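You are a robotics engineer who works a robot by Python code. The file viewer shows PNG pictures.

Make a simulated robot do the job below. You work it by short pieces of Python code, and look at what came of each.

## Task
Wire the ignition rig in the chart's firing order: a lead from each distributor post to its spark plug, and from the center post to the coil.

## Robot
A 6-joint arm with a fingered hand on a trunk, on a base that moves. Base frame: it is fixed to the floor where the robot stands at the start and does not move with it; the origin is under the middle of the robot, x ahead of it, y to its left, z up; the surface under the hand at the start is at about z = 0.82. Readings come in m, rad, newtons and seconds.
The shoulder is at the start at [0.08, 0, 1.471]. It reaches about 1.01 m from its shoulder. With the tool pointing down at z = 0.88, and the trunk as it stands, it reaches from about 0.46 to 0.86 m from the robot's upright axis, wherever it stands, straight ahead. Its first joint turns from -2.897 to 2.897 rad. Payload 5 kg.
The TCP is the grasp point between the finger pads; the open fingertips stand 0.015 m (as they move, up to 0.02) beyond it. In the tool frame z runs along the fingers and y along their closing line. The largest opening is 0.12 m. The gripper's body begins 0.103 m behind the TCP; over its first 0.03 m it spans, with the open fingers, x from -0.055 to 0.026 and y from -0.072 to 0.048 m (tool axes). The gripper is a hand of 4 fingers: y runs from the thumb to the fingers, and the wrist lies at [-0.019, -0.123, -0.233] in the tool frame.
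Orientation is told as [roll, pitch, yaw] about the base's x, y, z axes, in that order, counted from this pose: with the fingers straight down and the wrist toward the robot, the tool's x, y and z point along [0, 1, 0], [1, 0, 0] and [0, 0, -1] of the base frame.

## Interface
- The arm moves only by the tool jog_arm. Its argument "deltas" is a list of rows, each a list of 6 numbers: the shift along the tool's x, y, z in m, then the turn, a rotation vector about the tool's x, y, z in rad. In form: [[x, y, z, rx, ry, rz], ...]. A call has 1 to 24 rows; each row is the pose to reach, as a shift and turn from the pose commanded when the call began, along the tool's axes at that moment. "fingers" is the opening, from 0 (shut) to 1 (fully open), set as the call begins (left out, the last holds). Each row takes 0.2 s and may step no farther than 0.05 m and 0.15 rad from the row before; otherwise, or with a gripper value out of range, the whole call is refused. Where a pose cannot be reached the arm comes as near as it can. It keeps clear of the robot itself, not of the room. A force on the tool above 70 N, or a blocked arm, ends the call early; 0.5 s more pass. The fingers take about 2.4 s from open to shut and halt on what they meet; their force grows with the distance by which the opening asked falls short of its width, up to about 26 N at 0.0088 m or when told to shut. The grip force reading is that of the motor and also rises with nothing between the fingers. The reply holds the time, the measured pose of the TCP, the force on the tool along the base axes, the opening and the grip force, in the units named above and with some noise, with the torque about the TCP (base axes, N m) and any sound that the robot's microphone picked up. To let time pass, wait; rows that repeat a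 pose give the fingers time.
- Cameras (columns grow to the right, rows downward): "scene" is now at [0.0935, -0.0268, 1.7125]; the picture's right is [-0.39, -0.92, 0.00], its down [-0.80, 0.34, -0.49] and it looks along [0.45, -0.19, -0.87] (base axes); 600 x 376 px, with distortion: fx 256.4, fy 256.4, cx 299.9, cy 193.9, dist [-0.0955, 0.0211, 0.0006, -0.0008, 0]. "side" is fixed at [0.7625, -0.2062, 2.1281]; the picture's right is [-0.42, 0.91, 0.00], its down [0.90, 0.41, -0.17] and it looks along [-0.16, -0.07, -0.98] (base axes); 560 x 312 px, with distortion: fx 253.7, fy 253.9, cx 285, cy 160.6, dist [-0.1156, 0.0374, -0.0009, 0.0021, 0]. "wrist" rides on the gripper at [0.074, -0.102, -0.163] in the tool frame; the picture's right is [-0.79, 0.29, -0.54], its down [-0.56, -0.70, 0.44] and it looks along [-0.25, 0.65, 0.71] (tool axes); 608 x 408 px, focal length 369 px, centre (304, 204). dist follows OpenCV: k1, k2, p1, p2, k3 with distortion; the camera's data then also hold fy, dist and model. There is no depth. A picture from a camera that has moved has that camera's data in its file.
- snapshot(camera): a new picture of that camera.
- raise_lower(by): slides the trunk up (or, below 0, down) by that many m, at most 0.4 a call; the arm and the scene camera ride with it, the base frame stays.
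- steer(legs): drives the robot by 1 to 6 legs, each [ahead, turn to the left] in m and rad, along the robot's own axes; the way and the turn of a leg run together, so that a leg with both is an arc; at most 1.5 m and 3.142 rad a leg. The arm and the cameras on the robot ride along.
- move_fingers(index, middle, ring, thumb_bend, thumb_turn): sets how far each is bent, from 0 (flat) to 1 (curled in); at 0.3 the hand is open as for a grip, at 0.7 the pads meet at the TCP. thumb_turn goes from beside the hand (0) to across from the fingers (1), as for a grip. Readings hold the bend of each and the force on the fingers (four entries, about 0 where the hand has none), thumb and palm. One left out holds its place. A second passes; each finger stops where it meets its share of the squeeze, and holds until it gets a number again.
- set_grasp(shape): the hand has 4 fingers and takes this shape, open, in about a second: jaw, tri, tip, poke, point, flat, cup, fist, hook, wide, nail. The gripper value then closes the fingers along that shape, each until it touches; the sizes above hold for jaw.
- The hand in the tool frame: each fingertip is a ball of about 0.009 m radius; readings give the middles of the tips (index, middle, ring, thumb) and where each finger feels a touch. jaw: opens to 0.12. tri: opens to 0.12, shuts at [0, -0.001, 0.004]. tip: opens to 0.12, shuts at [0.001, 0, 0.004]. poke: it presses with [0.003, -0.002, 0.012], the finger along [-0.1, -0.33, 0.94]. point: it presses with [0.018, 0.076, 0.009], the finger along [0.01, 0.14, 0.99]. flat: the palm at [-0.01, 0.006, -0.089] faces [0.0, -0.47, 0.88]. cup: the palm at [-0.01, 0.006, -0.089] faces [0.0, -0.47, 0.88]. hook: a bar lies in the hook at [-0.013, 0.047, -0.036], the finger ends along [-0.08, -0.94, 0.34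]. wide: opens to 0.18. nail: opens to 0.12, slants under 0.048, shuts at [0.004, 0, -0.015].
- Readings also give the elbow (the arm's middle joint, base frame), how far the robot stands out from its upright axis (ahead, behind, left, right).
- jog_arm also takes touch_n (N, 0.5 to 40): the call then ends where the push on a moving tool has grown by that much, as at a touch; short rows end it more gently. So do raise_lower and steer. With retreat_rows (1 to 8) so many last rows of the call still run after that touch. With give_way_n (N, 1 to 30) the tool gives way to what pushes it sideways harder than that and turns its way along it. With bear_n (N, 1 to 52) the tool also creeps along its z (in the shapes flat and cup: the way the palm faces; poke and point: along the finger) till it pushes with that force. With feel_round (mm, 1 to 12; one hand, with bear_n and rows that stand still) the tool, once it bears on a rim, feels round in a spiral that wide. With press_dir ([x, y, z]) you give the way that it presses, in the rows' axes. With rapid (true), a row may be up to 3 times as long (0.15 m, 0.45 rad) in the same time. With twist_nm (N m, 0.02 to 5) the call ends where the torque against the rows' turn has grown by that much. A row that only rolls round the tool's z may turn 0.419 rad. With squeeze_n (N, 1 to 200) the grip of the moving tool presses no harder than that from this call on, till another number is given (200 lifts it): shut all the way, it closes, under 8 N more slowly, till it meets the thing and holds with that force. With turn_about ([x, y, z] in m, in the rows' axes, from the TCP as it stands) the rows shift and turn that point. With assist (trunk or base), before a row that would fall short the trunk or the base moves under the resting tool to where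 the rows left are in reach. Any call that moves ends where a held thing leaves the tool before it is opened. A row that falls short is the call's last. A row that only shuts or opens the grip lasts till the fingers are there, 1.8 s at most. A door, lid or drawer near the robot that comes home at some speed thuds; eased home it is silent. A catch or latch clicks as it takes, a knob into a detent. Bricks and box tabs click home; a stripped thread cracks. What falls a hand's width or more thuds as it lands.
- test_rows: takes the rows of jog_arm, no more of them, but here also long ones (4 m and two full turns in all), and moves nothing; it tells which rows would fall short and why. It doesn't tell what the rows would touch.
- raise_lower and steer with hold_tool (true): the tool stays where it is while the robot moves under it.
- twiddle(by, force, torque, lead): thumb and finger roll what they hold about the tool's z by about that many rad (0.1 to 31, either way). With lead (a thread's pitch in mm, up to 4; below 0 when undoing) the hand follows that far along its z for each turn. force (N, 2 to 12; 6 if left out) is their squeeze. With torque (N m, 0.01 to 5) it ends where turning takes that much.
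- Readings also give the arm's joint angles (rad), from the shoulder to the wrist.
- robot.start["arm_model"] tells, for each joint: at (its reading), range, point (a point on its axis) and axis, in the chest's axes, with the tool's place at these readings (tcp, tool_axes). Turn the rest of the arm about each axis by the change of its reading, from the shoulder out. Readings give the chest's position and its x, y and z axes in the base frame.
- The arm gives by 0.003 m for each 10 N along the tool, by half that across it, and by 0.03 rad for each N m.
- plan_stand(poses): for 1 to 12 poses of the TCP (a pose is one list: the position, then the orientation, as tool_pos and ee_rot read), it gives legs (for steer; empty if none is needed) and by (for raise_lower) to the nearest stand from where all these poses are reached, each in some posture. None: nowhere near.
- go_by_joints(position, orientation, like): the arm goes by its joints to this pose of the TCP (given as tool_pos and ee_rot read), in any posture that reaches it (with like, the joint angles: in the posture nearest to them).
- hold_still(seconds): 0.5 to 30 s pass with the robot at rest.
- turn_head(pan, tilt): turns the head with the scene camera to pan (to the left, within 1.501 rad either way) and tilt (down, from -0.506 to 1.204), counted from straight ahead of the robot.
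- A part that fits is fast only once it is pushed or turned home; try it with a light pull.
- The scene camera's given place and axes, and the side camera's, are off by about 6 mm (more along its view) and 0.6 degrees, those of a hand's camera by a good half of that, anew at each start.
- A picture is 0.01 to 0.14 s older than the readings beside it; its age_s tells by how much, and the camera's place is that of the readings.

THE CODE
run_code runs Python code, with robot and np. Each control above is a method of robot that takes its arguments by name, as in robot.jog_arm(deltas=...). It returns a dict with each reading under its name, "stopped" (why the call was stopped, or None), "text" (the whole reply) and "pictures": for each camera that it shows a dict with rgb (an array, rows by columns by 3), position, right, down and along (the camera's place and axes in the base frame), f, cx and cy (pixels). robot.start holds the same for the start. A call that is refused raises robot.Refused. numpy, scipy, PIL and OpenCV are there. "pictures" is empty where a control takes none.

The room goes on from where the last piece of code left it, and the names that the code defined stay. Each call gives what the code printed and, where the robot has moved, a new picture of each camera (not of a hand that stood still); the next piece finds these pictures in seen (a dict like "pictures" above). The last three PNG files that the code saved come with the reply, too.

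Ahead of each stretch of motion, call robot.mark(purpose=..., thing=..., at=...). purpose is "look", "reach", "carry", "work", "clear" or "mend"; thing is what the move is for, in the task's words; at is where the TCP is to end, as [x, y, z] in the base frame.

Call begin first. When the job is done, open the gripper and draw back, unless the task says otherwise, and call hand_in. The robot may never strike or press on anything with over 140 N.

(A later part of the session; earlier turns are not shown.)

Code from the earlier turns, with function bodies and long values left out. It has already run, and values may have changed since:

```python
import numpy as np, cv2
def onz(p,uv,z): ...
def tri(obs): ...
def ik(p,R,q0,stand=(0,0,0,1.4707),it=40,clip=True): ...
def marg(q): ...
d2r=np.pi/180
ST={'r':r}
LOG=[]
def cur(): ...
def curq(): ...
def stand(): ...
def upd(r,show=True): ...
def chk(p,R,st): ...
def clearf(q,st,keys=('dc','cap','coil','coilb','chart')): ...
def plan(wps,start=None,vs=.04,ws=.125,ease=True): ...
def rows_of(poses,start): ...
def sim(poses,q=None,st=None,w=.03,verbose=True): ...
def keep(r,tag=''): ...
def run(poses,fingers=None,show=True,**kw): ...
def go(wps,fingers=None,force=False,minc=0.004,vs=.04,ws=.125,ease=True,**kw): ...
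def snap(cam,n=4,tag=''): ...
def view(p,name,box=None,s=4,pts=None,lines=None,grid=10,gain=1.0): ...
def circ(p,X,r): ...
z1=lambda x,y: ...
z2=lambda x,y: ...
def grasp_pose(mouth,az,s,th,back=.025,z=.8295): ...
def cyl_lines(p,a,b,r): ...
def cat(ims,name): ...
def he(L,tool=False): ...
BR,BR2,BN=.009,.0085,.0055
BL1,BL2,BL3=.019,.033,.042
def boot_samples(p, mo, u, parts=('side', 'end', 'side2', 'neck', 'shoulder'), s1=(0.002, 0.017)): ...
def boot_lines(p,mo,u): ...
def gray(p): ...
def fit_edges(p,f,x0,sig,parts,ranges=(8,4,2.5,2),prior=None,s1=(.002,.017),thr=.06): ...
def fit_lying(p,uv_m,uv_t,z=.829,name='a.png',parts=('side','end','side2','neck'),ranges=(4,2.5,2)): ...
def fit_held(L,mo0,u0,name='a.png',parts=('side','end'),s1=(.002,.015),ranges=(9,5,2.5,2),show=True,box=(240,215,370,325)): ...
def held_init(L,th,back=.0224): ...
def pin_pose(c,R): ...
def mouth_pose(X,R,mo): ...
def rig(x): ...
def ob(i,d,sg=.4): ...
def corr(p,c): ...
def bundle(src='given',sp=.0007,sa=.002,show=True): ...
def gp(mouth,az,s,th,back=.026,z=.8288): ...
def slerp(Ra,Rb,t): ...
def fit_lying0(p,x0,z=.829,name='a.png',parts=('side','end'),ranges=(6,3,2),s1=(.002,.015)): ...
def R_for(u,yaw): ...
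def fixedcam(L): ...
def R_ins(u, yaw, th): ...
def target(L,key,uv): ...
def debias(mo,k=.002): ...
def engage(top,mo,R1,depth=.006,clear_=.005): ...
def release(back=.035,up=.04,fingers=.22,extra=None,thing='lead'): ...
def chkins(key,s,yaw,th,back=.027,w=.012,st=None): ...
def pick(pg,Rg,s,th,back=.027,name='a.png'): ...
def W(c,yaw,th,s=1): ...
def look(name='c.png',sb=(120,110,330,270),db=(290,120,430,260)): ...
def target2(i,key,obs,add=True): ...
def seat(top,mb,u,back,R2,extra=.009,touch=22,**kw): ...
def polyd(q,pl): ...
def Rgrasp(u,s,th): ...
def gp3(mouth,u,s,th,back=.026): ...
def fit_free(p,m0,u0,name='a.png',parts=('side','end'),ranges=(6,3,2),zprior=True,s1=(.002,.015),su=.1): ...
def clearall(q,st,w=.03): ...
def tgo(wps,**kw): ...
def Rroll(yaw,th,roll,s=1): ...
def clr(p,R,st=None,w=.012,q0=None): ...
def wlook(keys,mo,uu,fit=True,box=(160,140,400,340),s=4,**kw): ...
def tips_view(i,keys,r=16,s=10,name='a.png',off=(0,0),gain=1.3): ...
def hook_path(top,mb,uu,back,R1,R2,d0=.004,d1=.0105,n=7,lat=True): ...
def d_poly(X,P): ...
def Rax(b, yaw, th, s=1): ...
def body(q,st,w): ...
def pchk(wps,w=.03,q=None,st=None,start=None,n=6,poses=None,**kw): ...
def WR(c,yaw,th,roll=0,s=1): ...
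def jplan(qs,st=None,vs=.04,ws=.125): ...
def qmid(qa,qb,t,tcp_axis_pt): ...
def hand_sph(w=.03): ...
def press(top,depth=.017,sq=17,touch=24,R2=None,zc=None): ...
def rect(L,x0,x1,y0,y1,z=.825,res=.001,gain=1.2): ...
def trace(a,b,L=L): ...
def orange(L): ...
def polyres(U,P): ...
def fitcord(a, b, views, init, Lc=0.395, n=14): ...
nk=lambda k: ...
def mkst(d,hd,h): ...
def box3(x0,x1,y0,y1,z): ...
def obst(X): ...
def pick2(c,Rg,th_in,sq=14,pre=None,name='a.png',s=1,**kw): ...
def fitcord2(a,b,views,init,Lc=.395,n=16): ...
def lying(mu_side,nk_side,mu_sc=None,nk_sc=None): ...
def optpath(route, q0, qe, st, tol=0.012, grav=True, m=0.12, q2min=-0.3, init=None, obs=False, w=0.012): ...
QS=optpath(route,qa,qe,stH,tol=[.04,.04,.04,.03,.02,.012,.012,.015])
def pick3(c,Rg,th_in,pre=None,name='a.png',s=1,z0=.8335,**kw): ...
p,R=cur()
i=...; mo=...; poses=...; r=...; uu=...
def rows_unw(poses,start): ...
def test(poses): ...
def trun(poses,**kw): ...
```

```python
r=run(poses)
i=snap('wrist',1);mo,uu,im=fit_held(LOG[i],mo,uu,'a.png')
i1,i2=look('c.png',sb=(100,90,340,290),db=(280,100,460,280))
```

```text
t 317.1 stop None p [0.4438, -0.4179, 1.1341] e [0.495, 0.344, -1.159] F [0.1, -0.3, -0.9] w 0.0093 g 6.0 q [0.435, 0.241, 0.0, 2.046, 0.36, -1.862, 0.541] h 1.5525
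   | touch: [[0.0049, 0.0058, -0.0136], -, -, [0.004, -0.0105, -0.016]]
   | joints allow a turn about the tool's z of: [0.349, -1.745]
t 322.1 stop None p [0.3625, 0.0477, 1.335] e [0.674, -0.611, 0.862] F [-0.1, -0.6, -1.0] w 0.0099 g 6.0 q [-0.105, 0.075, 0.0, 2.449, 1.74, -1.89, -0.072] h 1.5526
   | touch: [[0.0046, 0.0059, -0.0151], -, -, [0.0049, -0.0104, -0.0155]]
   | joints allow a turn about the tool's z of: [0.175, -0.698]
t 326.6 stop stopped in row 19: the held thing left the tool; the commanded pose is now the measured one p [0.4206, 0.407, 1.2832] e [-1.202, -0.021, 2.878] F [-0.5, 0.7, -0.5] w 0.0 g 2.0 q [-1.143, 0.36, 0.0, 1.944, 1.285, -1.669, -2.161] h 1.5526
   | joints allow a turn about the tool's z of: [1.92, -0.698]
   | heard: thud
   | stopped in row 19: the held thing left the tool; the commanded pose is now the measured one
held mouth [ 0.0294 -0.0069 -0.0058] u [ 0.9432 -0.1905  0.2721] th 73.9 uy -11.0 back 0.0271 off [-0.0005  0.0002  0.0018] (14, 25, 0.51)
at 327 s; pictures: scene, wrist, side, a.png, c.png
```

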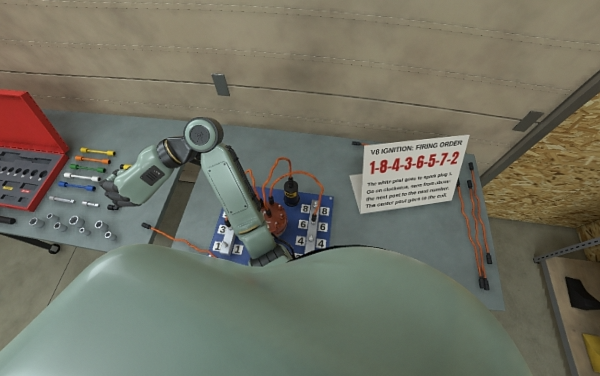

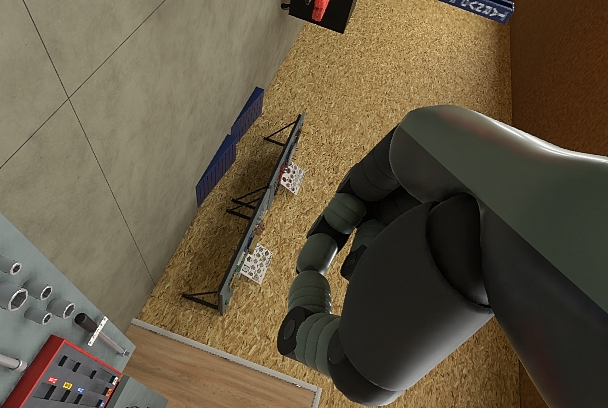

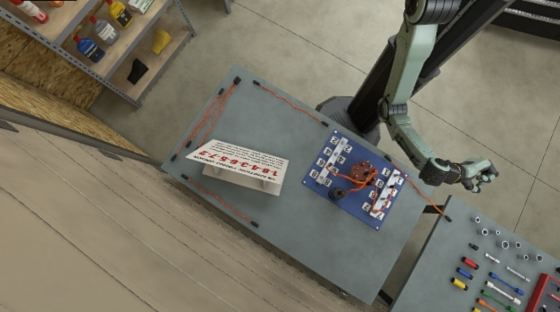

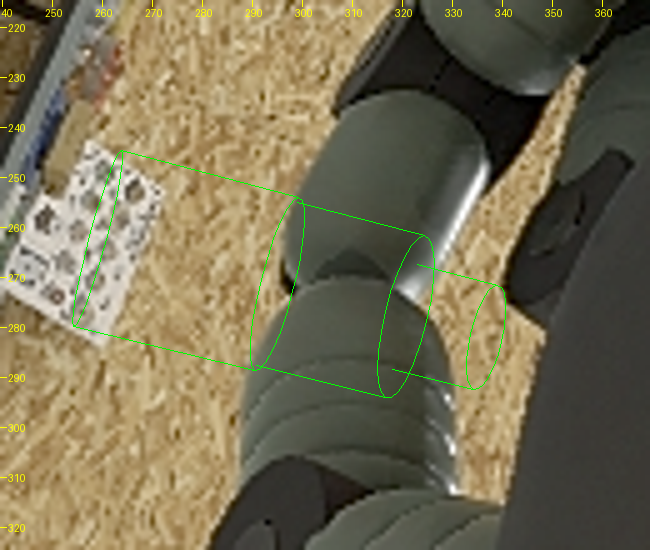

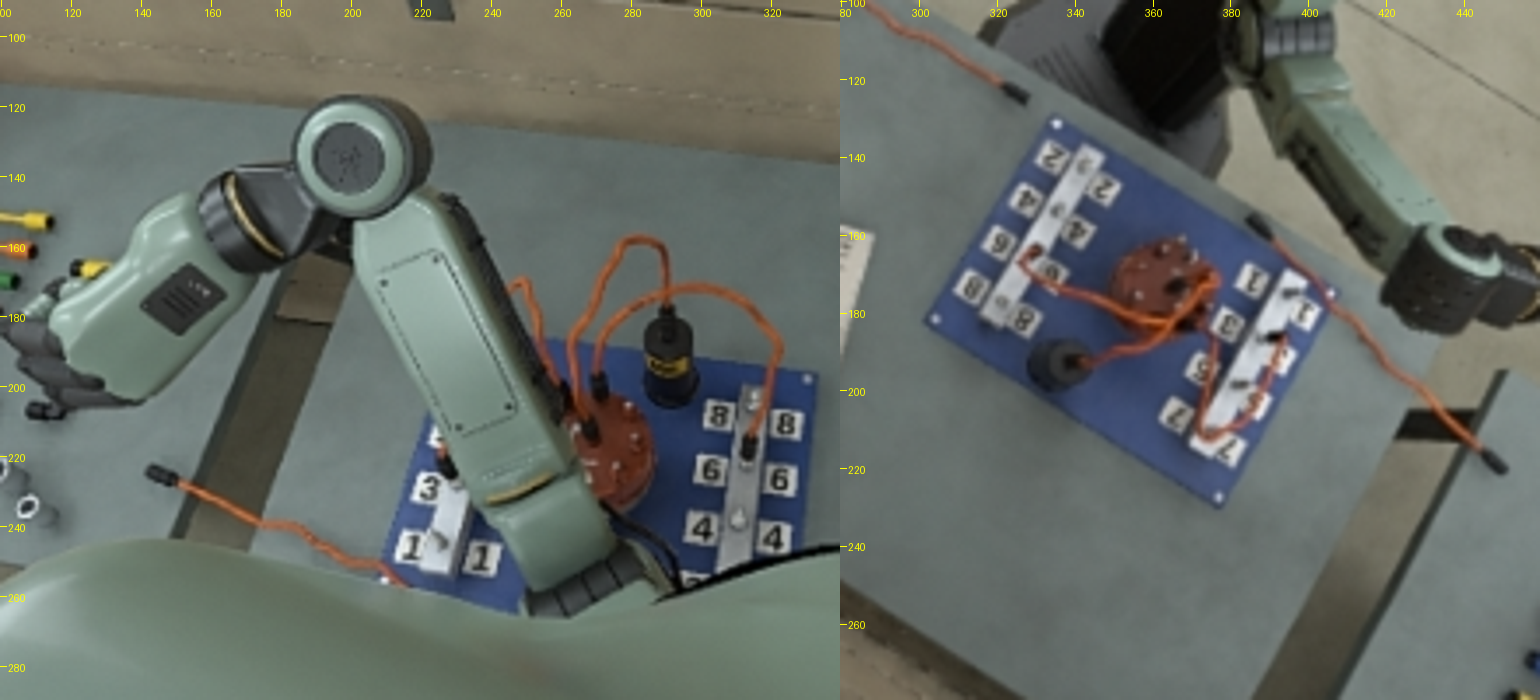

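```python
i2=snap('side',6);i1=snap('scene',6)
S=fixedcam(LOG[i1]);D=fixedcam(LOG[i2])
a=rect(LOG[i2],.22,.70,-.05,.70,res=.0006);a.save('a.png')
view(LOG[i2]['p'],'b.png',(365,140,465,235),10,grid=10)
view(LOG[i1]['p'],'c.png',(60,170,240,280),7,grid=10)
```

```text
at 327 s; pictures: a.png, b.png, c.png
```

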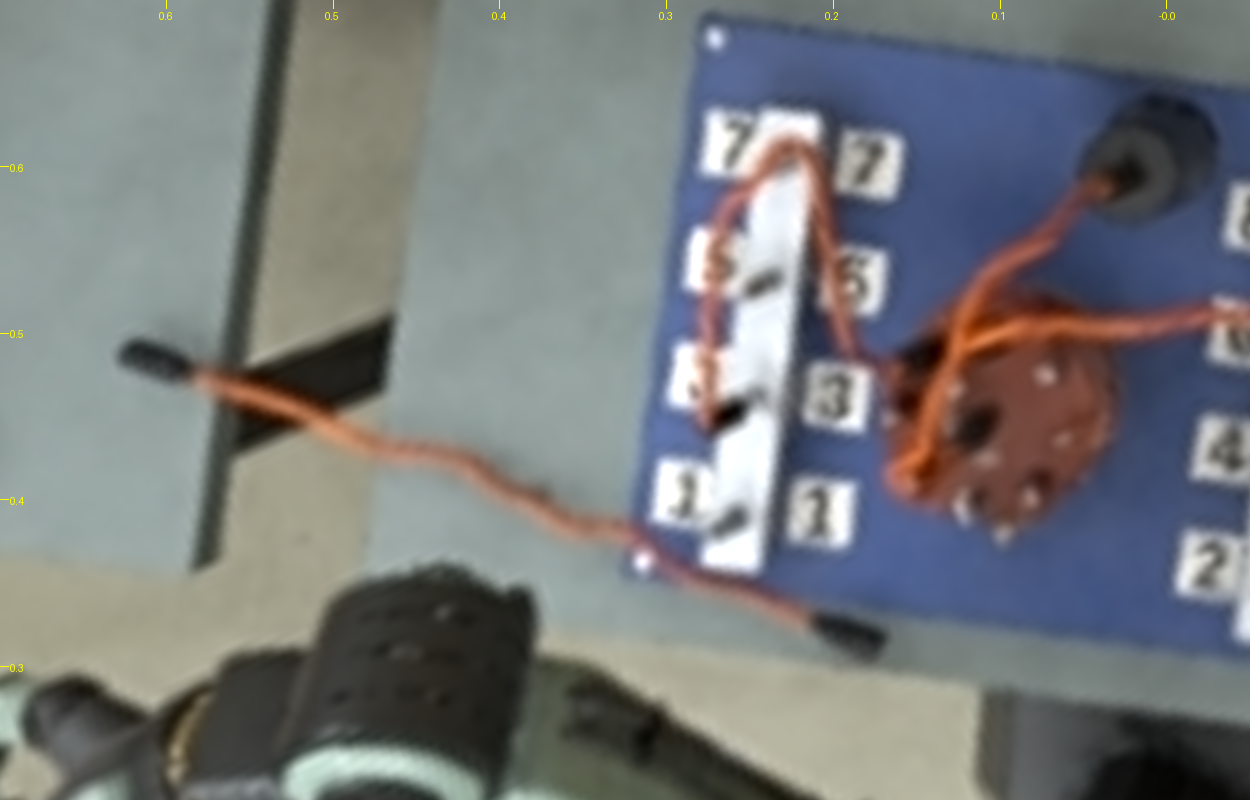

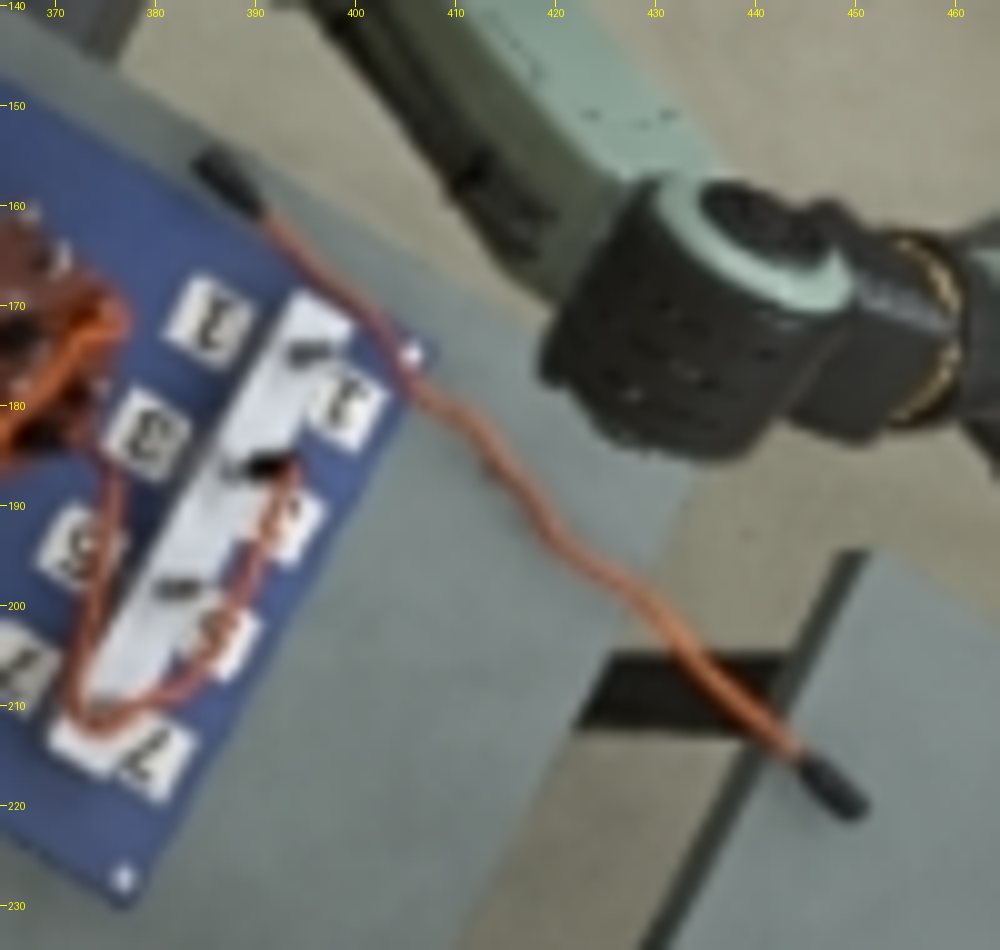

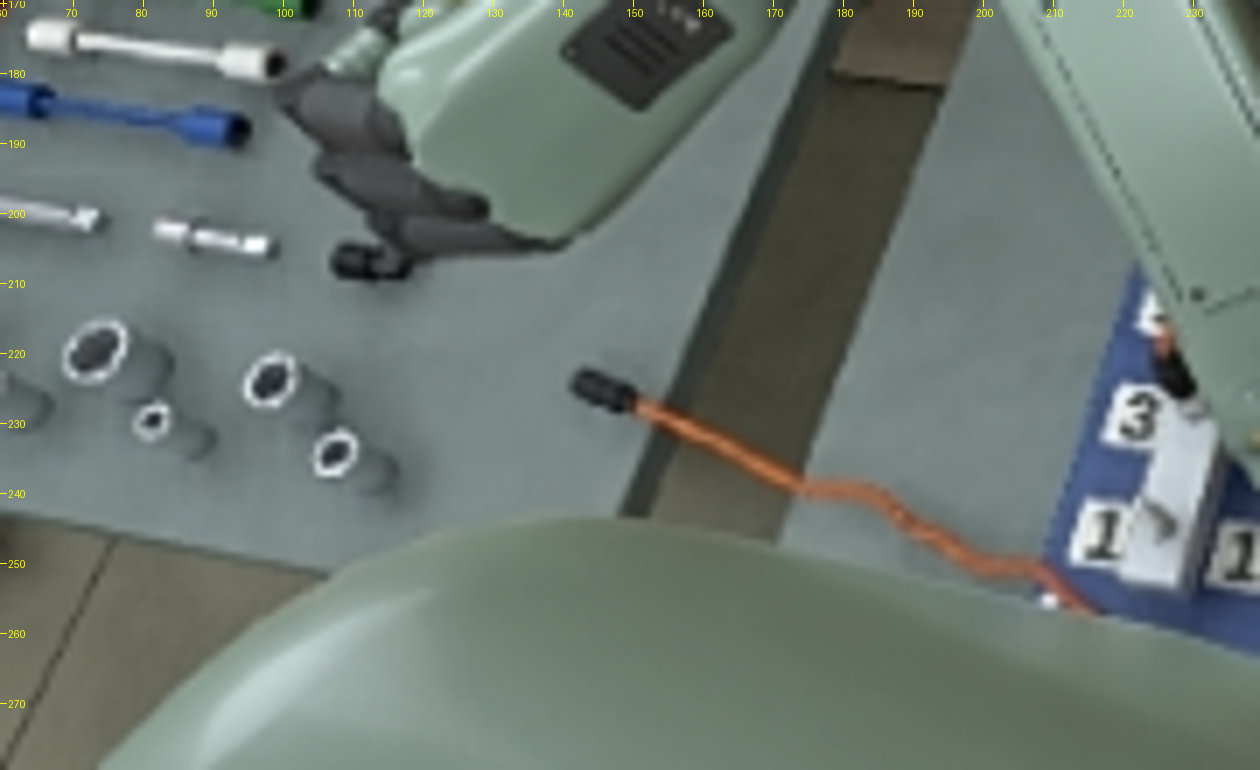

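```python
print('stiff mouth',tri([(D,(450.6,221.0)),(S,(141.5,224.0))]),'neck',tri([(D,(444.7,216.0)),(S,(150.0,227.3))]))
print('nb corner',tri([(D,(451.5,194.6)),(S,(147.5,249))]))
print('kink',tri([(D,(429,199.5)),(S,(174,239.3))]))
m,u=lying((384.5,155.2),(390.3,160.8))
for uv in [(367,150.5),(380,158.3),(392,165),(405,172)]: print('board edge',onz(D,uv,.828).round(3))
for uv in [(376,147.3),(390,155),(410,166)]: print('table edge',onz(D,uv,.82).round(3))
c=m-.028*u;az=np.arctan2(u[1],u[0])/d2r
for st in [stand(),mkst(-.05,-.602,1.45),mkst(-.1,-.602,1.35)]:
  for yaw in (az-90,az-80,az-100):
    for th in (66,80,95):
        print(np.round(st,2),round(yaw),th,clr(*WR(np.r_[c[:2],.83],yaw,th-90),st,w=.03))
```

```text
stiff mouth (array([0.491 , 0.6222, 0.831 ]), [0.00018354436575594488, 0.00018354436575599955]) neck (array([0.4789, 0.5845, 0.8271]), [0.0010339956310484268, 0.001033995631048424])
nb corner (array([0.3747, 0.5449, 0.8778]), [0.006788504558822967, 0.006788504558822649])
kink (array([0.4322, 0.4745, 0.8226]), [0.0032845781971810933, 0.0032845781971810547])
[0.3138 0.1697 0.829 ] az -111 len 0.042
board edge [0.33  0.075 0.828]
board edge [0.339 0.154 0.828]
board edge [0.346 0.226 0.828]
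board edge [0.351 0.304 0.828]
table edge [0.29  0.115 0.82 ]
table edge [0.297 0.2   0.82 ]
table edge [0.307 0.321 0.82 ]
[ 0.03 -0.02 -0.6   1.55] -201 66 ([('p1', (-15, 11)), ('p3', (-8, 15)), ('board', (-6, 25))], 0.23, 0.44)
[ 0.03 -0.02 -0.6   1.55] -201 80 ([('board', (-6, 25)), ('table', (-1, 24)), ('p1', (2, 11))], 0.22, 0.25)
[ 0.03 -0.02 -0.6   1.55] -201 95 ([('board', (-6, 25)), ('table', (-1, 24)), ('cap', (7, 16))], 0.3, 0.11)
[ 0.03 -0.02 -0.6   1.55] -191 66 ([('p1', (-8, 13)), ('board', (-6, 25)), ('table', (0, 24))], 0.22, 0.47)
[ 0.03 -0.02 -0.6   1.55] -191 80 ([('board', (-6, 25)), ('table', (-1, 24)), ('p1', (5, 11))], 0.19, 0.28)
[ 0.03 -0.02 -0.6   1.55] -191 95 ([('board', (-6, 25)), ('d1', (-3, 16)), ('table', (-1, 24))], 0.24, 0.15)
[ 0.03 -0.02 -0.6   1.55] -211 66 ([('p1', (-23, 11)), ('p3', (-14, 14)), ('board', (-6, 25))], 0.25, 0.39)
[ 0.03 -0.02 -0.6   1.55] -211 80 ([('board', (-6, 25)), ('table', (-1, 24)), ('p1', (3, 11))], 0.27, 0.21)
[ 0.03 -0.02 -0.6   1.55] -211 95 ([('board', (-6, 25)), ('table', (-1, 24)), ('d8', (10, 15))], 0.37, 0.06)
[-0.05  0.   -0.01  1.45] -201 66 None
[-0.05  0.   -0.01  1.45] -201 80 None
[-0.05  0.   -0.01  1.45] -201 95 None
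[-0.05  0.   -0.01  1.45] -191 66 None
[-0.05  0.   -0.01  1.45] -191 80 None
[-0.05  0.   -0.01  1.45] -191 95 None
[-0.05  0.   -0.01  1.45] -211 66 None
[-0.05  0.   -0.01  1.45] -211 80 None
[-0.05  0.   -0.01  1.45] -211 95 ([('board', (-6, 25)), ('table', (-1, 24)), ('d8', (10, 15))], 0.0, 0.1)
[-0.1   0.   -0.01  1.35] -201 66 None
[-0.1   0.   -0.01  1.35] -201 80 None
[-0.1   0.   -0.01  1.35] -201 95 None
[-0.1   0.   -0.01  1.35] -191 66 None
[-0.1   0.   -0.01  1.35] -191 80 None
[-0.1   0.   -0.01  1.35] -191 95 None
[-0.1   0.   -0.01  1.35] -211 66 None
[-0.1   0.   -0.01  1.35] -211 80 None
[-0.1   0.   -0.01  1.35] -211 95 None
at 327 s; pictures: none, as the robot has not moved
```

```python
a=rect(LOG[i2],.25,1.1,.1,.95,res=.001);a.save('a.png')
```

```text
at 327 s; pictures: a.png
```

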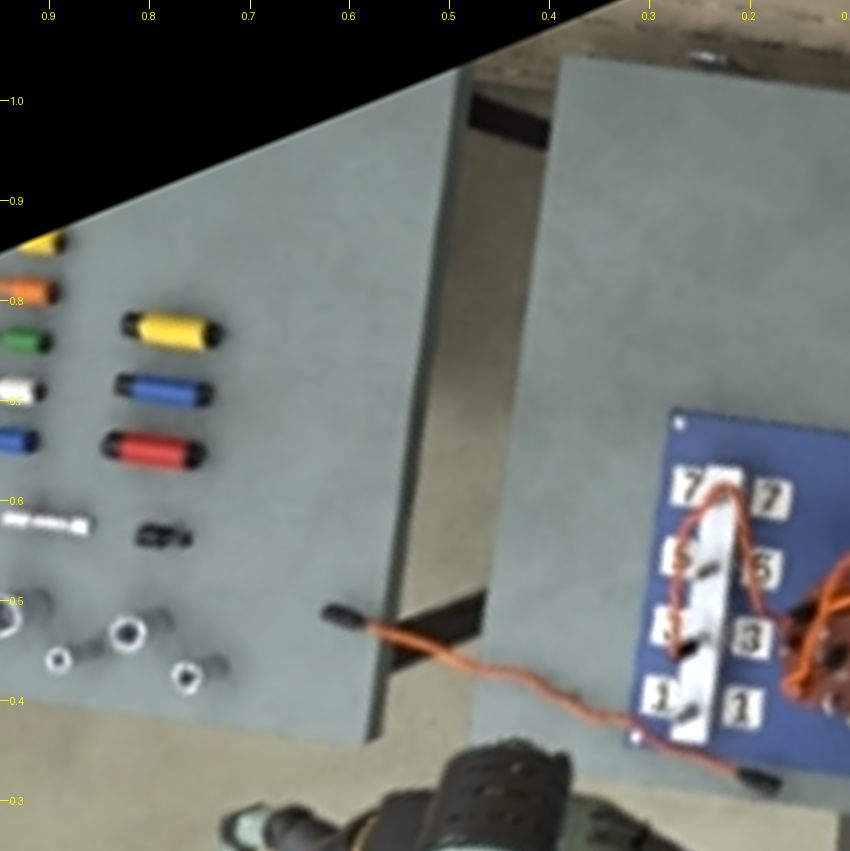

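```python
for cx in (.324,.313):
  for yaw in (159,166,172):
    for th in (74,80,86,92):
        print(cx,yaw,th,[x for x in clr(*WR([cx,.194,.84],yaw,th-90),w=.026)[0] if x[0] not in('table','board')], end=' | ')
    print()
Rg=Rroll(165,84-90,0)
wps=[WR([.36,.29,1.12],165,35),WR([.322,.21,.96],165,0),WR([.320,.196,.875],165,-6)]
pchk(wps,w=.03);print(test(plan(wps)))
```

```text
0.324 159 74 [('p1', (1, 11)), ('p3', (5, 14))] | 0.324 159 80 [('p1', (10, 11))] | 0.324 159 86 [('d1', (16, 16))] | 0.324 159 92 [('d1', (16, 16))] | 
0.324 166 74 [('p1', (4, 11))] | 0.324 166 80 [('p1', (11, 11))] | 0.324 166 86 [('d1', (13, 16))] | 0.324 166 92 [('d1', (5, 16))] | 
0.324 172 74 [('p1', (8, 11))] | 0.324 172 80 [('p1', (13, 11))] | 0.324 172 86 [('d8', (11, 16))] | 0.324 172 92 [('d1', (1, 16))] | 
0.313 159 74 [('p1', (7, 11))] | 0.313 159 80 [('p1', (16, 11))] | 0.313 159 86 [('p1', (25, 11))] | 0.313 159 92 [('cap', (24, 16))] | 
0.313 166 74 [('p1', (11, 11))] | 0.313 166 80 [('p1', (18, 11))] | 0.313 166 86 [('d1', (20, 16))] | 0.313 166 92 [('d1', (15, 16))] | 
0.313 172 74 [('p1', (14, 13))] | 0.313 172 80 [('p1', (21, 11))] | 0.313 172 86 [('d1', (21, 16))] | 0.313 172 92 [('d1', (9, 16))] | 
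rows 14 bad [6, 7, 8, 9, 10, 11] marg 0.0 jump 0.13 q2min 0.13 [('railL', (38, 19, 13)), ('board', (39, 25, 13)), ('p1', (42, 21, 13)), ('d1', (43, 16, 13)), ('table', (45, 24, 13)), ('d8', (45, 16, 13))] qend [-1.26  0.19  1.29  0.48 -1.93 -2.12]
would fall short: row 7, 8, 9, 10, 11, 12, 13 (row 7: joint 5 at its end (1 is at the shoulder); short by 0.036 m and 0.122 rad; another posture of the arm reaches the last pose; with assist the robot looks for a place from which the rows are in reach)
at 327 s; pictures: scene, wrist, side
```

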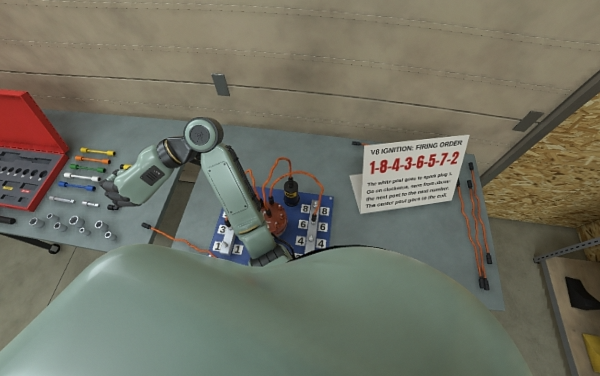

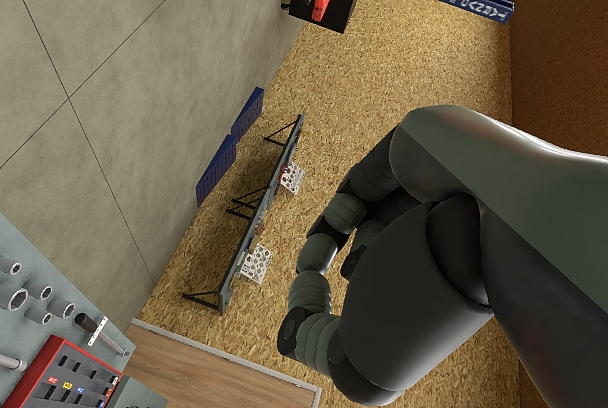

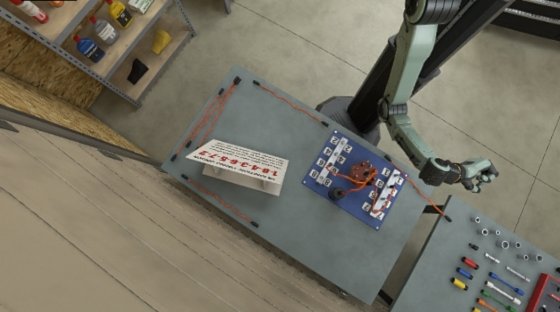

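```python
st=stand();q0=curq()
q1,e=ik(*WR([.322,.196,.862],161,-10),[-1.26,.19,1.29,.48,-1.93,-2.12],st);print(q1,e)
qm,e=ik(*WR([.318,.205,.90],161,-6,4),q1,st);print(qm,e)
poses=jplan([q0,qm,q1]);pchk(None,poses=poses,w=.028);t=test(poses);print(t)
if 'every row' in t:
    robot.mark(purpose='mend',thing='dropped lead for post 5',at=poses[-1][0].round(3).tolist())
    r=run(poses,fingers=.22)
    print(r['fingertips'])
    iw=snap('wrist',2)
    fit=fit_free(he(LOG[iw]),m,u,'a.png',ranges=(16,8,4,2))
    view(LOG[iw]['p'],'b.png',None,2,grid=20)
```

```text
[-1.2623  0.2212  1.1909  0.4678 -1.8919 -2.0516] 3.1683101374187685e-06
[-1.2386  0.196   1.3239  0.5684 -1.9843 -2.0338] 8.270121045733694e-09
rows 14 bad [] marg 0.02 jump 0.09 q2min 0.2 [('board', (26, 25, 13)), ('p1', (30, 11, 13)), ('p3', (30, 14, 13)), ('table', (31, 24, 13)), ('railL', (37, 19, 13)), ('d1', (38, 16, 13))] qend [-1.26  0.22  1.19  0.47 -1.89 -2.05]
every row is in reach
t 330.5 stop None p [0.3178, 0.1974, 0.8467] e [0.173, -0.005, 2.811] F [0.7, 1.0, -0.5] w 0.026 g 0.0 q [-1.26, 0.218, 0.0, 1.192, 0.471, -1.894, -2.056] h 1.5526
   | joints allow a turn about the tool's z of: [4.014, -0.524]
[[0.0037, 0.0218, -0.0136], [-0.0115, -0.0042, -0.0553], [-0.0328, -0.0079, -0.0642], [0.003, -0.0223, -0.0165]]
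mouth [0.3132 0.1708 0.8288] az -111.4 pitch 0.4 (25, 25, 0.08)
at 331 s; pictures: scene, wrist, side, a.png, b.png
```

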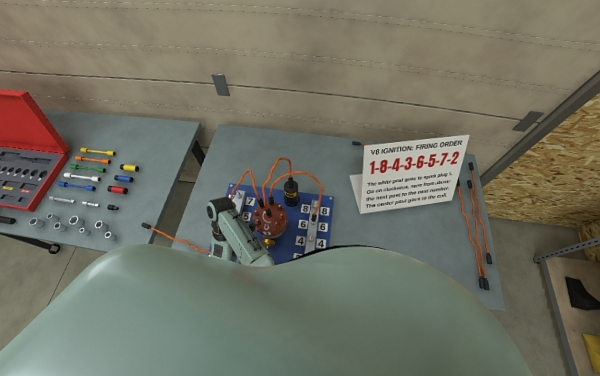

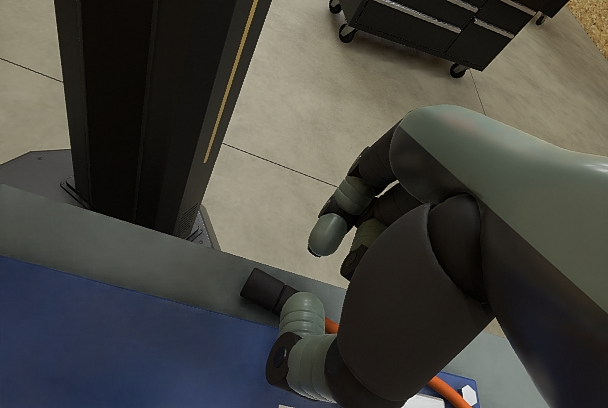

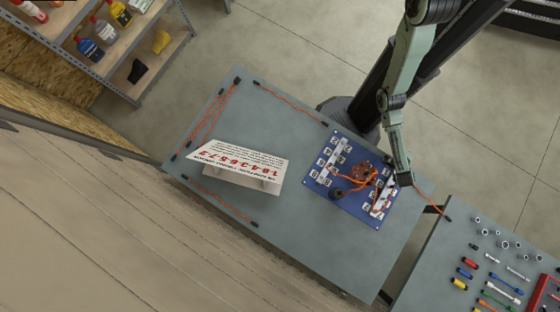

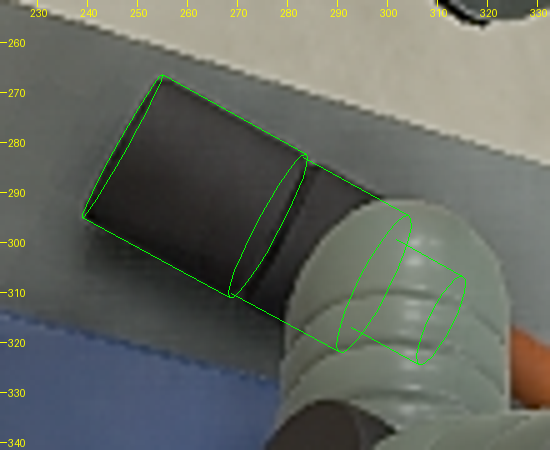

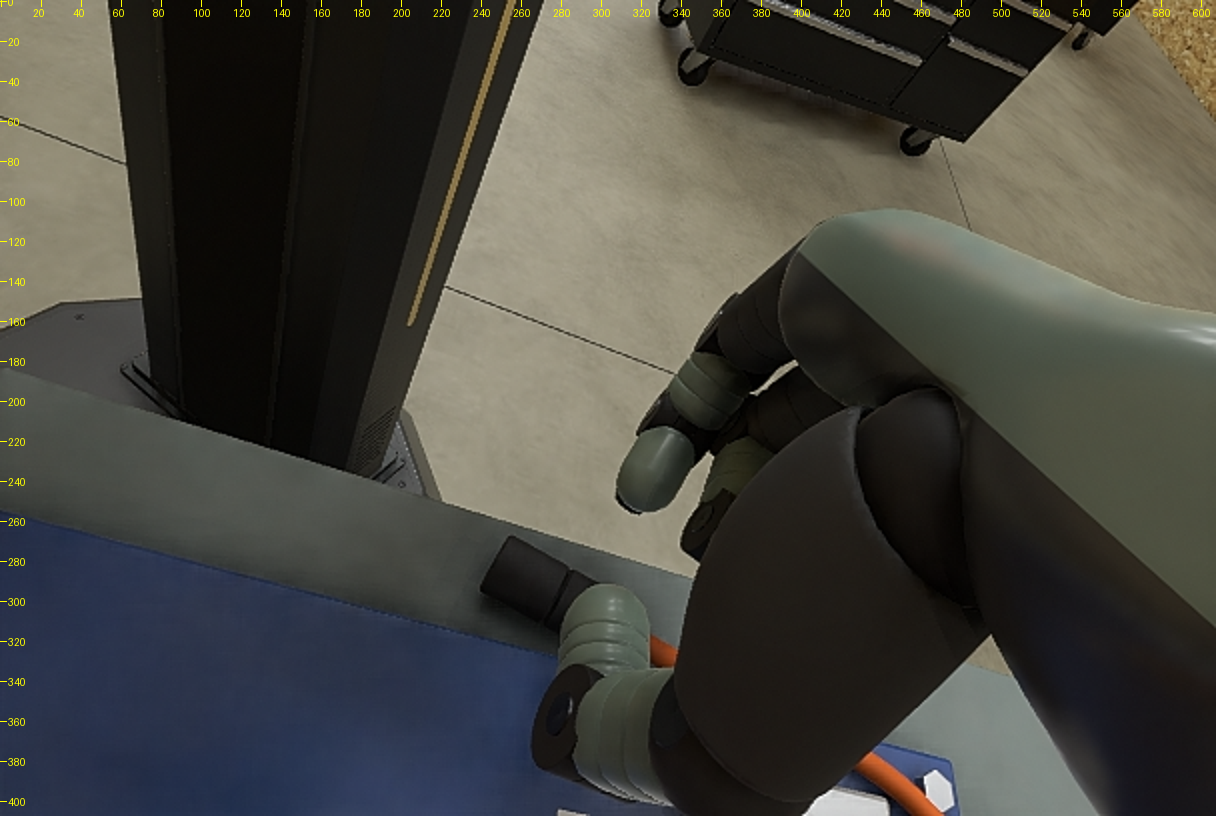

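```python
pw=he(LOG[iw]);m,u=fit[0],fit[1]
E=np.array([onz(pw,uv,.828) for uv in [(0,255.5),(224,313.5),(277,327.5),(474,381)]]);T=np.array([onz(pw,uv,.82) for uv in [(0,183),(224,252.5),(333,285)]])
print(E.round(4),T.round(4))
c=m-.027*u;print('c',c)
eb=np.polyfit(E[:3,1],E[:3,0],1);et=np.polyfit(T[:,1],T[:,0],1);print('board x',np.polyval(eb,c[1]),'table x',np.polyval(et,c[1]))
p,R=cur();print(p+np.array(ST['r']['fingertips'])[[0,3]]@R.T, BR,BR2,BN,BL2,BL3)
```

```text
[[0.3197 0.0555 0.828 ]
 [0.3333 0.1601 0.828 ]
 [0.3373 0.1899 0.828 ]
 [0.3563 0.3242 0.828 ]] [[0.2772 0.0375 0.82  ]
 [0.2937 0.1574 0.82  ]
 [0.3029 0.2307 0.82  ]]
c [0.323  0.1959 0.829 ]
board x 0.3380073460501899 table x 0.2984924152307427
[[0.2968 0.2032 0.8608]
 [0.3389 0.19   0.8634]] 0.009 0.0085 0.0055 0.033 0.042
at 331 s; pictures: none, as the robot has not moved
```

```python
Rg=Rroll(157,78-90,-4)
TH=lambda w:np.array([.003,-w/2-.0093,-.0165])
yv=Rg[:,1]*[1,1,0];yv/=np.linalg.norm(yv)
c0=m-.026*u
def tp(off,z,w): return mouth_pose(np.r_[(c0-yv*off)[:2],z],Rg,TH(w))
ps=[tp(.0225,.850,.026),tp(.022,.8395,.026),tp(.016,.8385,.022),tp(.010,.8375,.020),tp(.006,.835,.020)]
pchk(None,poses=ps,w=.024)
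for p_,R_ in ps: print((p_+R_@TH(.022)).round(4),(p_+R_@[.0037,.0198,-.0136]).round(4))
r=trun(plan(ps[:2],vs=.01,ws=.05,ease=False),touch_n=3)
if not r['stopped']:
    r=run(ps[2:],fingers=.17,touch_n=3)
p,R=cur();print(p+np.array(r['fingertips'])[[0,3]]@R.T)
iw=snap('wrist',2);view(LOG[iw]['p'],'b.png',(180,170,420,350),5,grid=10,gain=1.3)
```

```text
rows 5 bad [] marg 0.18 jump 0.08 q2min 0.21 [('board', (-1, 25, 4)), ('table', (5, 24, 4)), ('p1', (9, 11, 1)), ('railL', (21, 8, 1)), ('p3', (21, 14, 1)), ('d1', (35, 16, 1))] qend [-1.3   0.21  1.14  0.43 -1.78 -1.97]
[0.3416 0.187  0.8499] [0.3044 0.2013 0.8444]
[0.3411 0.1872 0.8394] [0.3039 0.2015 0.8339]
[0.3374 0.1887 0.8385] [0.3003 0.2031 0.833 ]
[0.3328 0.1907 0.8376] [0.2956 0.2051 0.8321]
[0.3291 0.1922 0.8351] [0.292  0.2066 0.8296]
t 332.0 stop None p [0.3224, 0.1935, 0.8205] e [0.213, 0.073, 2.742] F [0.8, 0.4, 1.5] w 0.0261 g 0.1 q [-1.272, 0.223, 0.0, 1.131, 0.419, -1.796, -1.991] h 1.5526
   | touch: [-, -, -, [-0.002, -0.016, -0.006]]
   | joints allow a turn about the tool's z of: [4.538, -1.222]
t 333.1 stop None p [0.3125, 0.1998, 0.8186] e [0.207, 0.07, 2.731] F [0.3, 0.5, -0.3] w 0.0215 g 0.0 q [-1.292, 0.204, 0.0, 1.15, 0.435, -1.78, -1.969] h 1.5526
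   | joints allow a turn about the tool's z of: [4.538, -1.222]
[[0.2928 0.2077 0.8317]
 [0.331  0.1921 0.8372]]
at 333 s; pictures: scene, wrist, side, b.png
```

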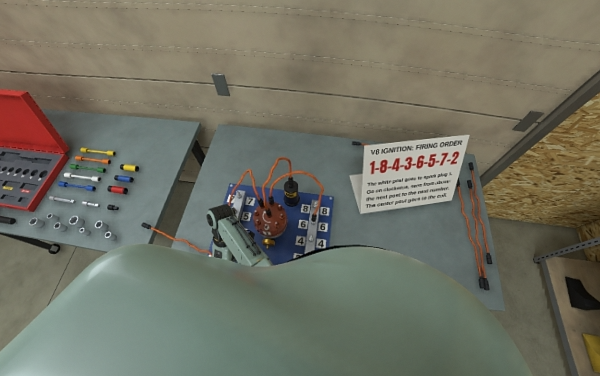

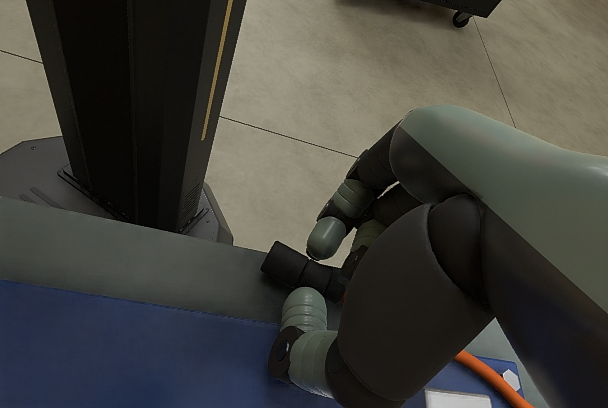

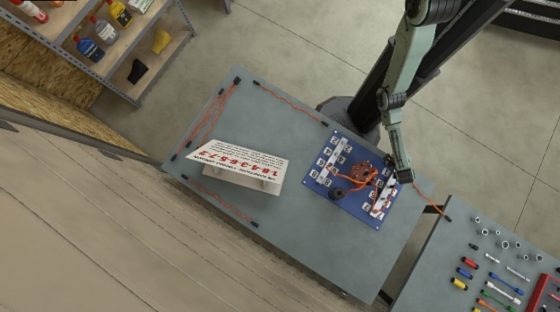

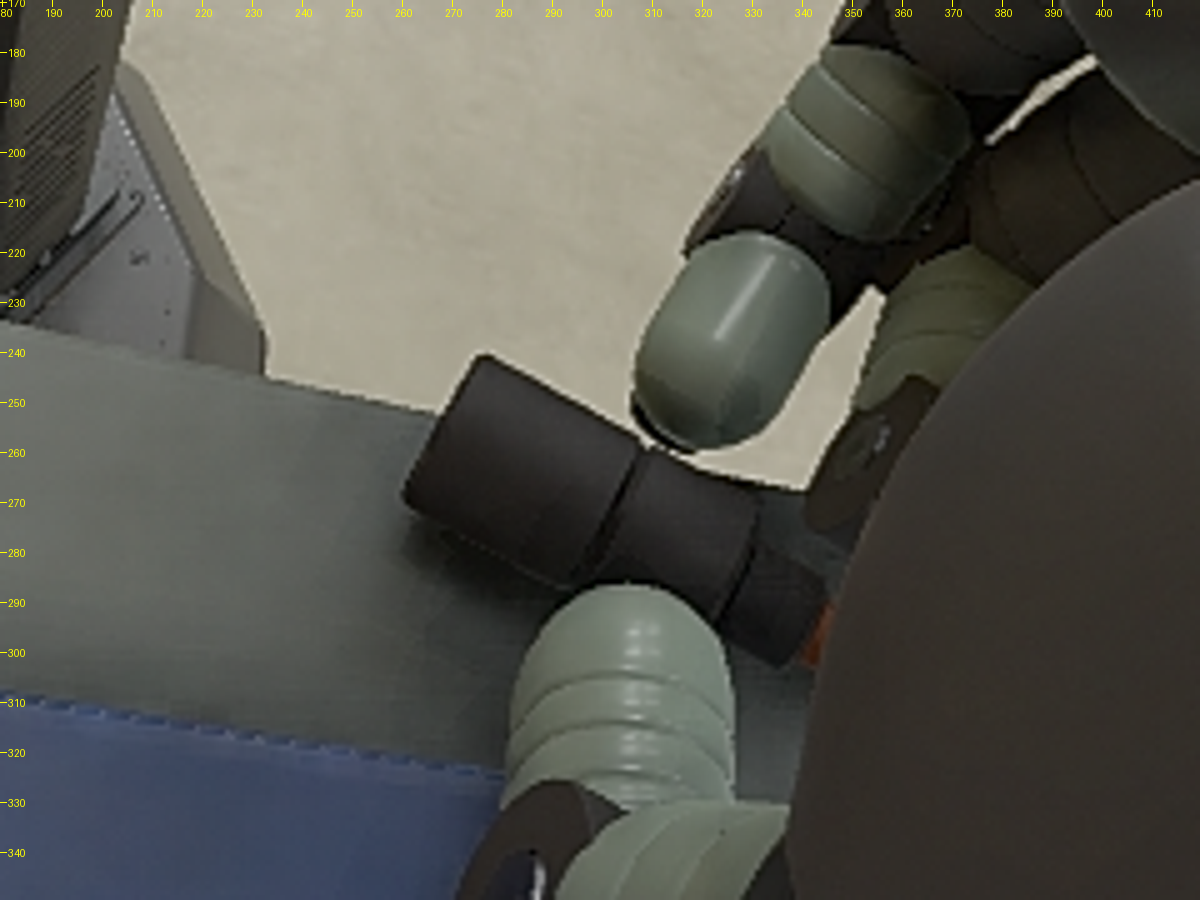

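```python
m,u=fit_free(he(LOG[iw]),m+[-.011,.003,0],u,'b.png',ranges=(10,5,2))
p,R=cur();t=p+np.array(ST['r']['fingertips'])[[0,3]]@R.T;mid=t.mean(0);print('mid',mid,'back',(m-mid)@u,'lat',(m-.026*u-mid))
d=np.r_[(m-.026*u-mid)[:2],0];d=d-yv*(d@yv)
ps=[(p+d*k+yv*a+[0,0,-z],R) for k,a,z in [(.5,.0015,.002),(1,.002,.004),(1,.002,.006),(1,.002,.008)]]
r=run(ps,touch_n=2.5)
p,R=cur();print(p+np.array(r['fingertips'])[[0,3]]@R.T)
iw=snap('wrist',1);view(LOG[iw]['p'],'a.png',(220,200,380,340),5,grid=10,gain=1.3)
```

```text
mouth [0.3018 0.1774 0.8287] az -115.6 pitch -0.9 (21, 25, 0.17)
mid [0.3119 0.1999 0.8345] back 0.024540763989367352 lat [ 0.0011  0.001  -0.0062]
t 334.1 stop stopped in row 2: the force on the tool changed by as much as was asked; the commanded pose now lies on the row's line, as far along as the tool got p [0.3119, 0.1991, 0.8172] e [0.209, 0.07, 2.735] F [0.0, 0.4, 1.0] w 0.0215 g 0.0 q [-1.295, 0.204, 0.0, 1.148, 0.433, -1.78, -1.969] h 1.5525
   | touch: [-, -, -, [-0.0015, -0.0266, -0.0085]]
   | joints allow a turn about the tool's z of: [4.538, -1.222]
   | stopped in row 2: the force on the tool changed by as much as was asked; the commanded pose now lies on the row's line, as far along as the tool got
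[[0.2922 0.2069 0.8303]
 [0.3297 0.1925 0.8362]]
at 334 s; pictures: scene, wrist, side, b.png, a.png
```

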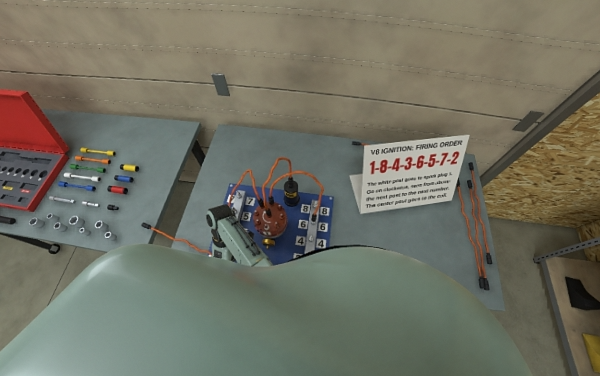

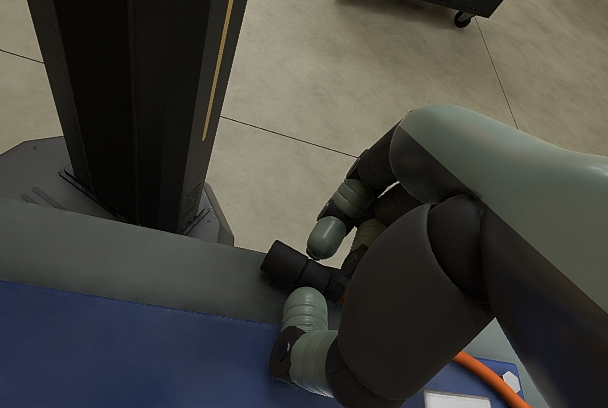

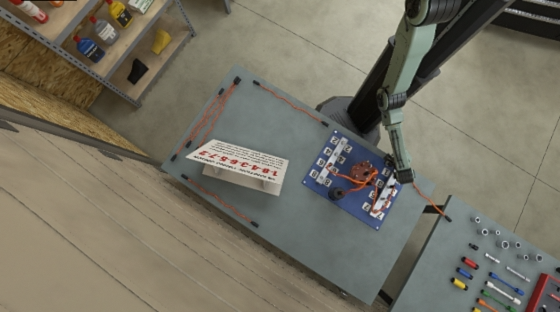

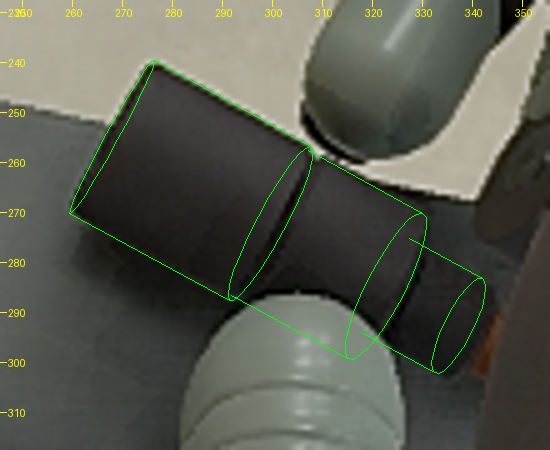

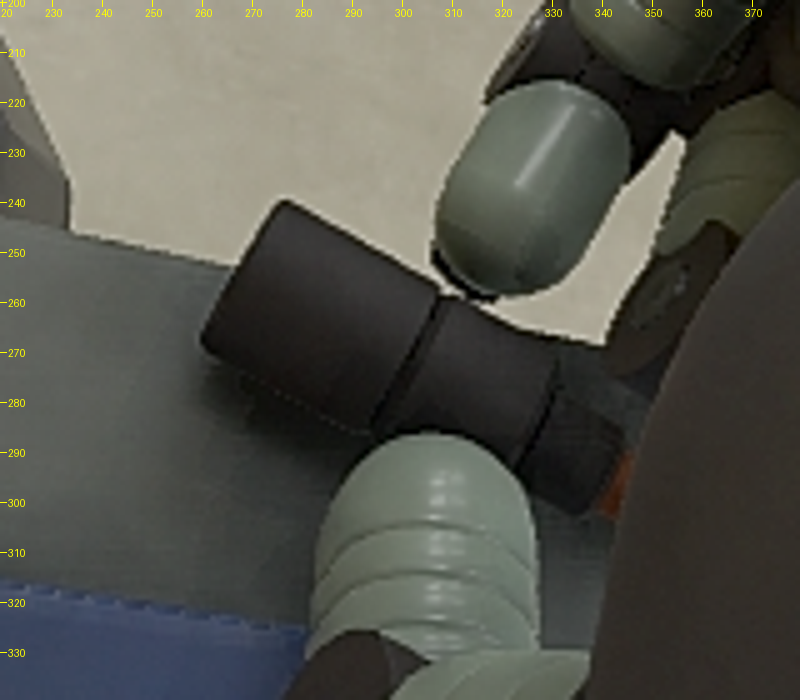

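```python
p,R=cur();tt=np.array(ST['r']['fingertips'])[3];th0=p+R@tt
R2=Rroll(156,78-90,-9.5)
ps=[mouth_pose(th0+yv*a-[0,0,z],slerp(R,R2,k),tt) for k,a,z in [(.3,.002,0),(.65,.0038,.0005),(1,.0045,.0015),(1,.0045,.003),(1,.0045,.0045)]]
pchk(None,poses=ps,w=.02)
r=trun(ps,touch_n=3)
p,R=cur();print(p+np.array(r['fingertips'])[[0,3]]@R.T)
iw=snap('wrist',1);m,u=fit_free(he(LOG[iw]),m+yv*.003,u,'a.png',ranges=(8,4,2))
```

```text
rows 5 bad [] marg 0.24 jump 0.02 q2min 0.17 [('board', (-2, 25, 4)), ('table', (2, 24, 4)), ('p1', (16, 11, 0)), ('railL', (26, 4, 4)), ('p3', (30, 15, 0)), ('cap', (49, 16, 0))] qend [-1.34  0.17  1.2   0.37 -1.73 -1.9 ]
t 335.8 stop stopped in row 5: the force on the tool changed by as much as was asked; the commanded pose now lies on the row's line, as far along as the tool got p [0.3093, 0.2015, 0.8141] e [0.208, 0.172, 2.73] F [-0.5, -0.1, 1.3] w 0.0212 g 0.0 q [-1.349, 0.169, 0.0, 1.211, 0.37, -1.737, -1.901] h 1.5526
   | touch: [-, -, -, [-0.0017, -0.0291, -0.01]]
   | joints allow a turn about the tool's z of: [4.538, -1.396]
   | stopped in row 5: the force on the tool changed by as much as was asked; the commanded pose now lies on the row's line, as far along as the tool got
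[[0.2885 0.2099 0.825 ]
 [0.3251 0.1952 0.8334]]
mouth [0.2963 0.1789 0.8289] az -117.0 pitch -0.4 (20, 25, 0.07)
at 336 s; pictures: scene, wrist, side, a.png
```

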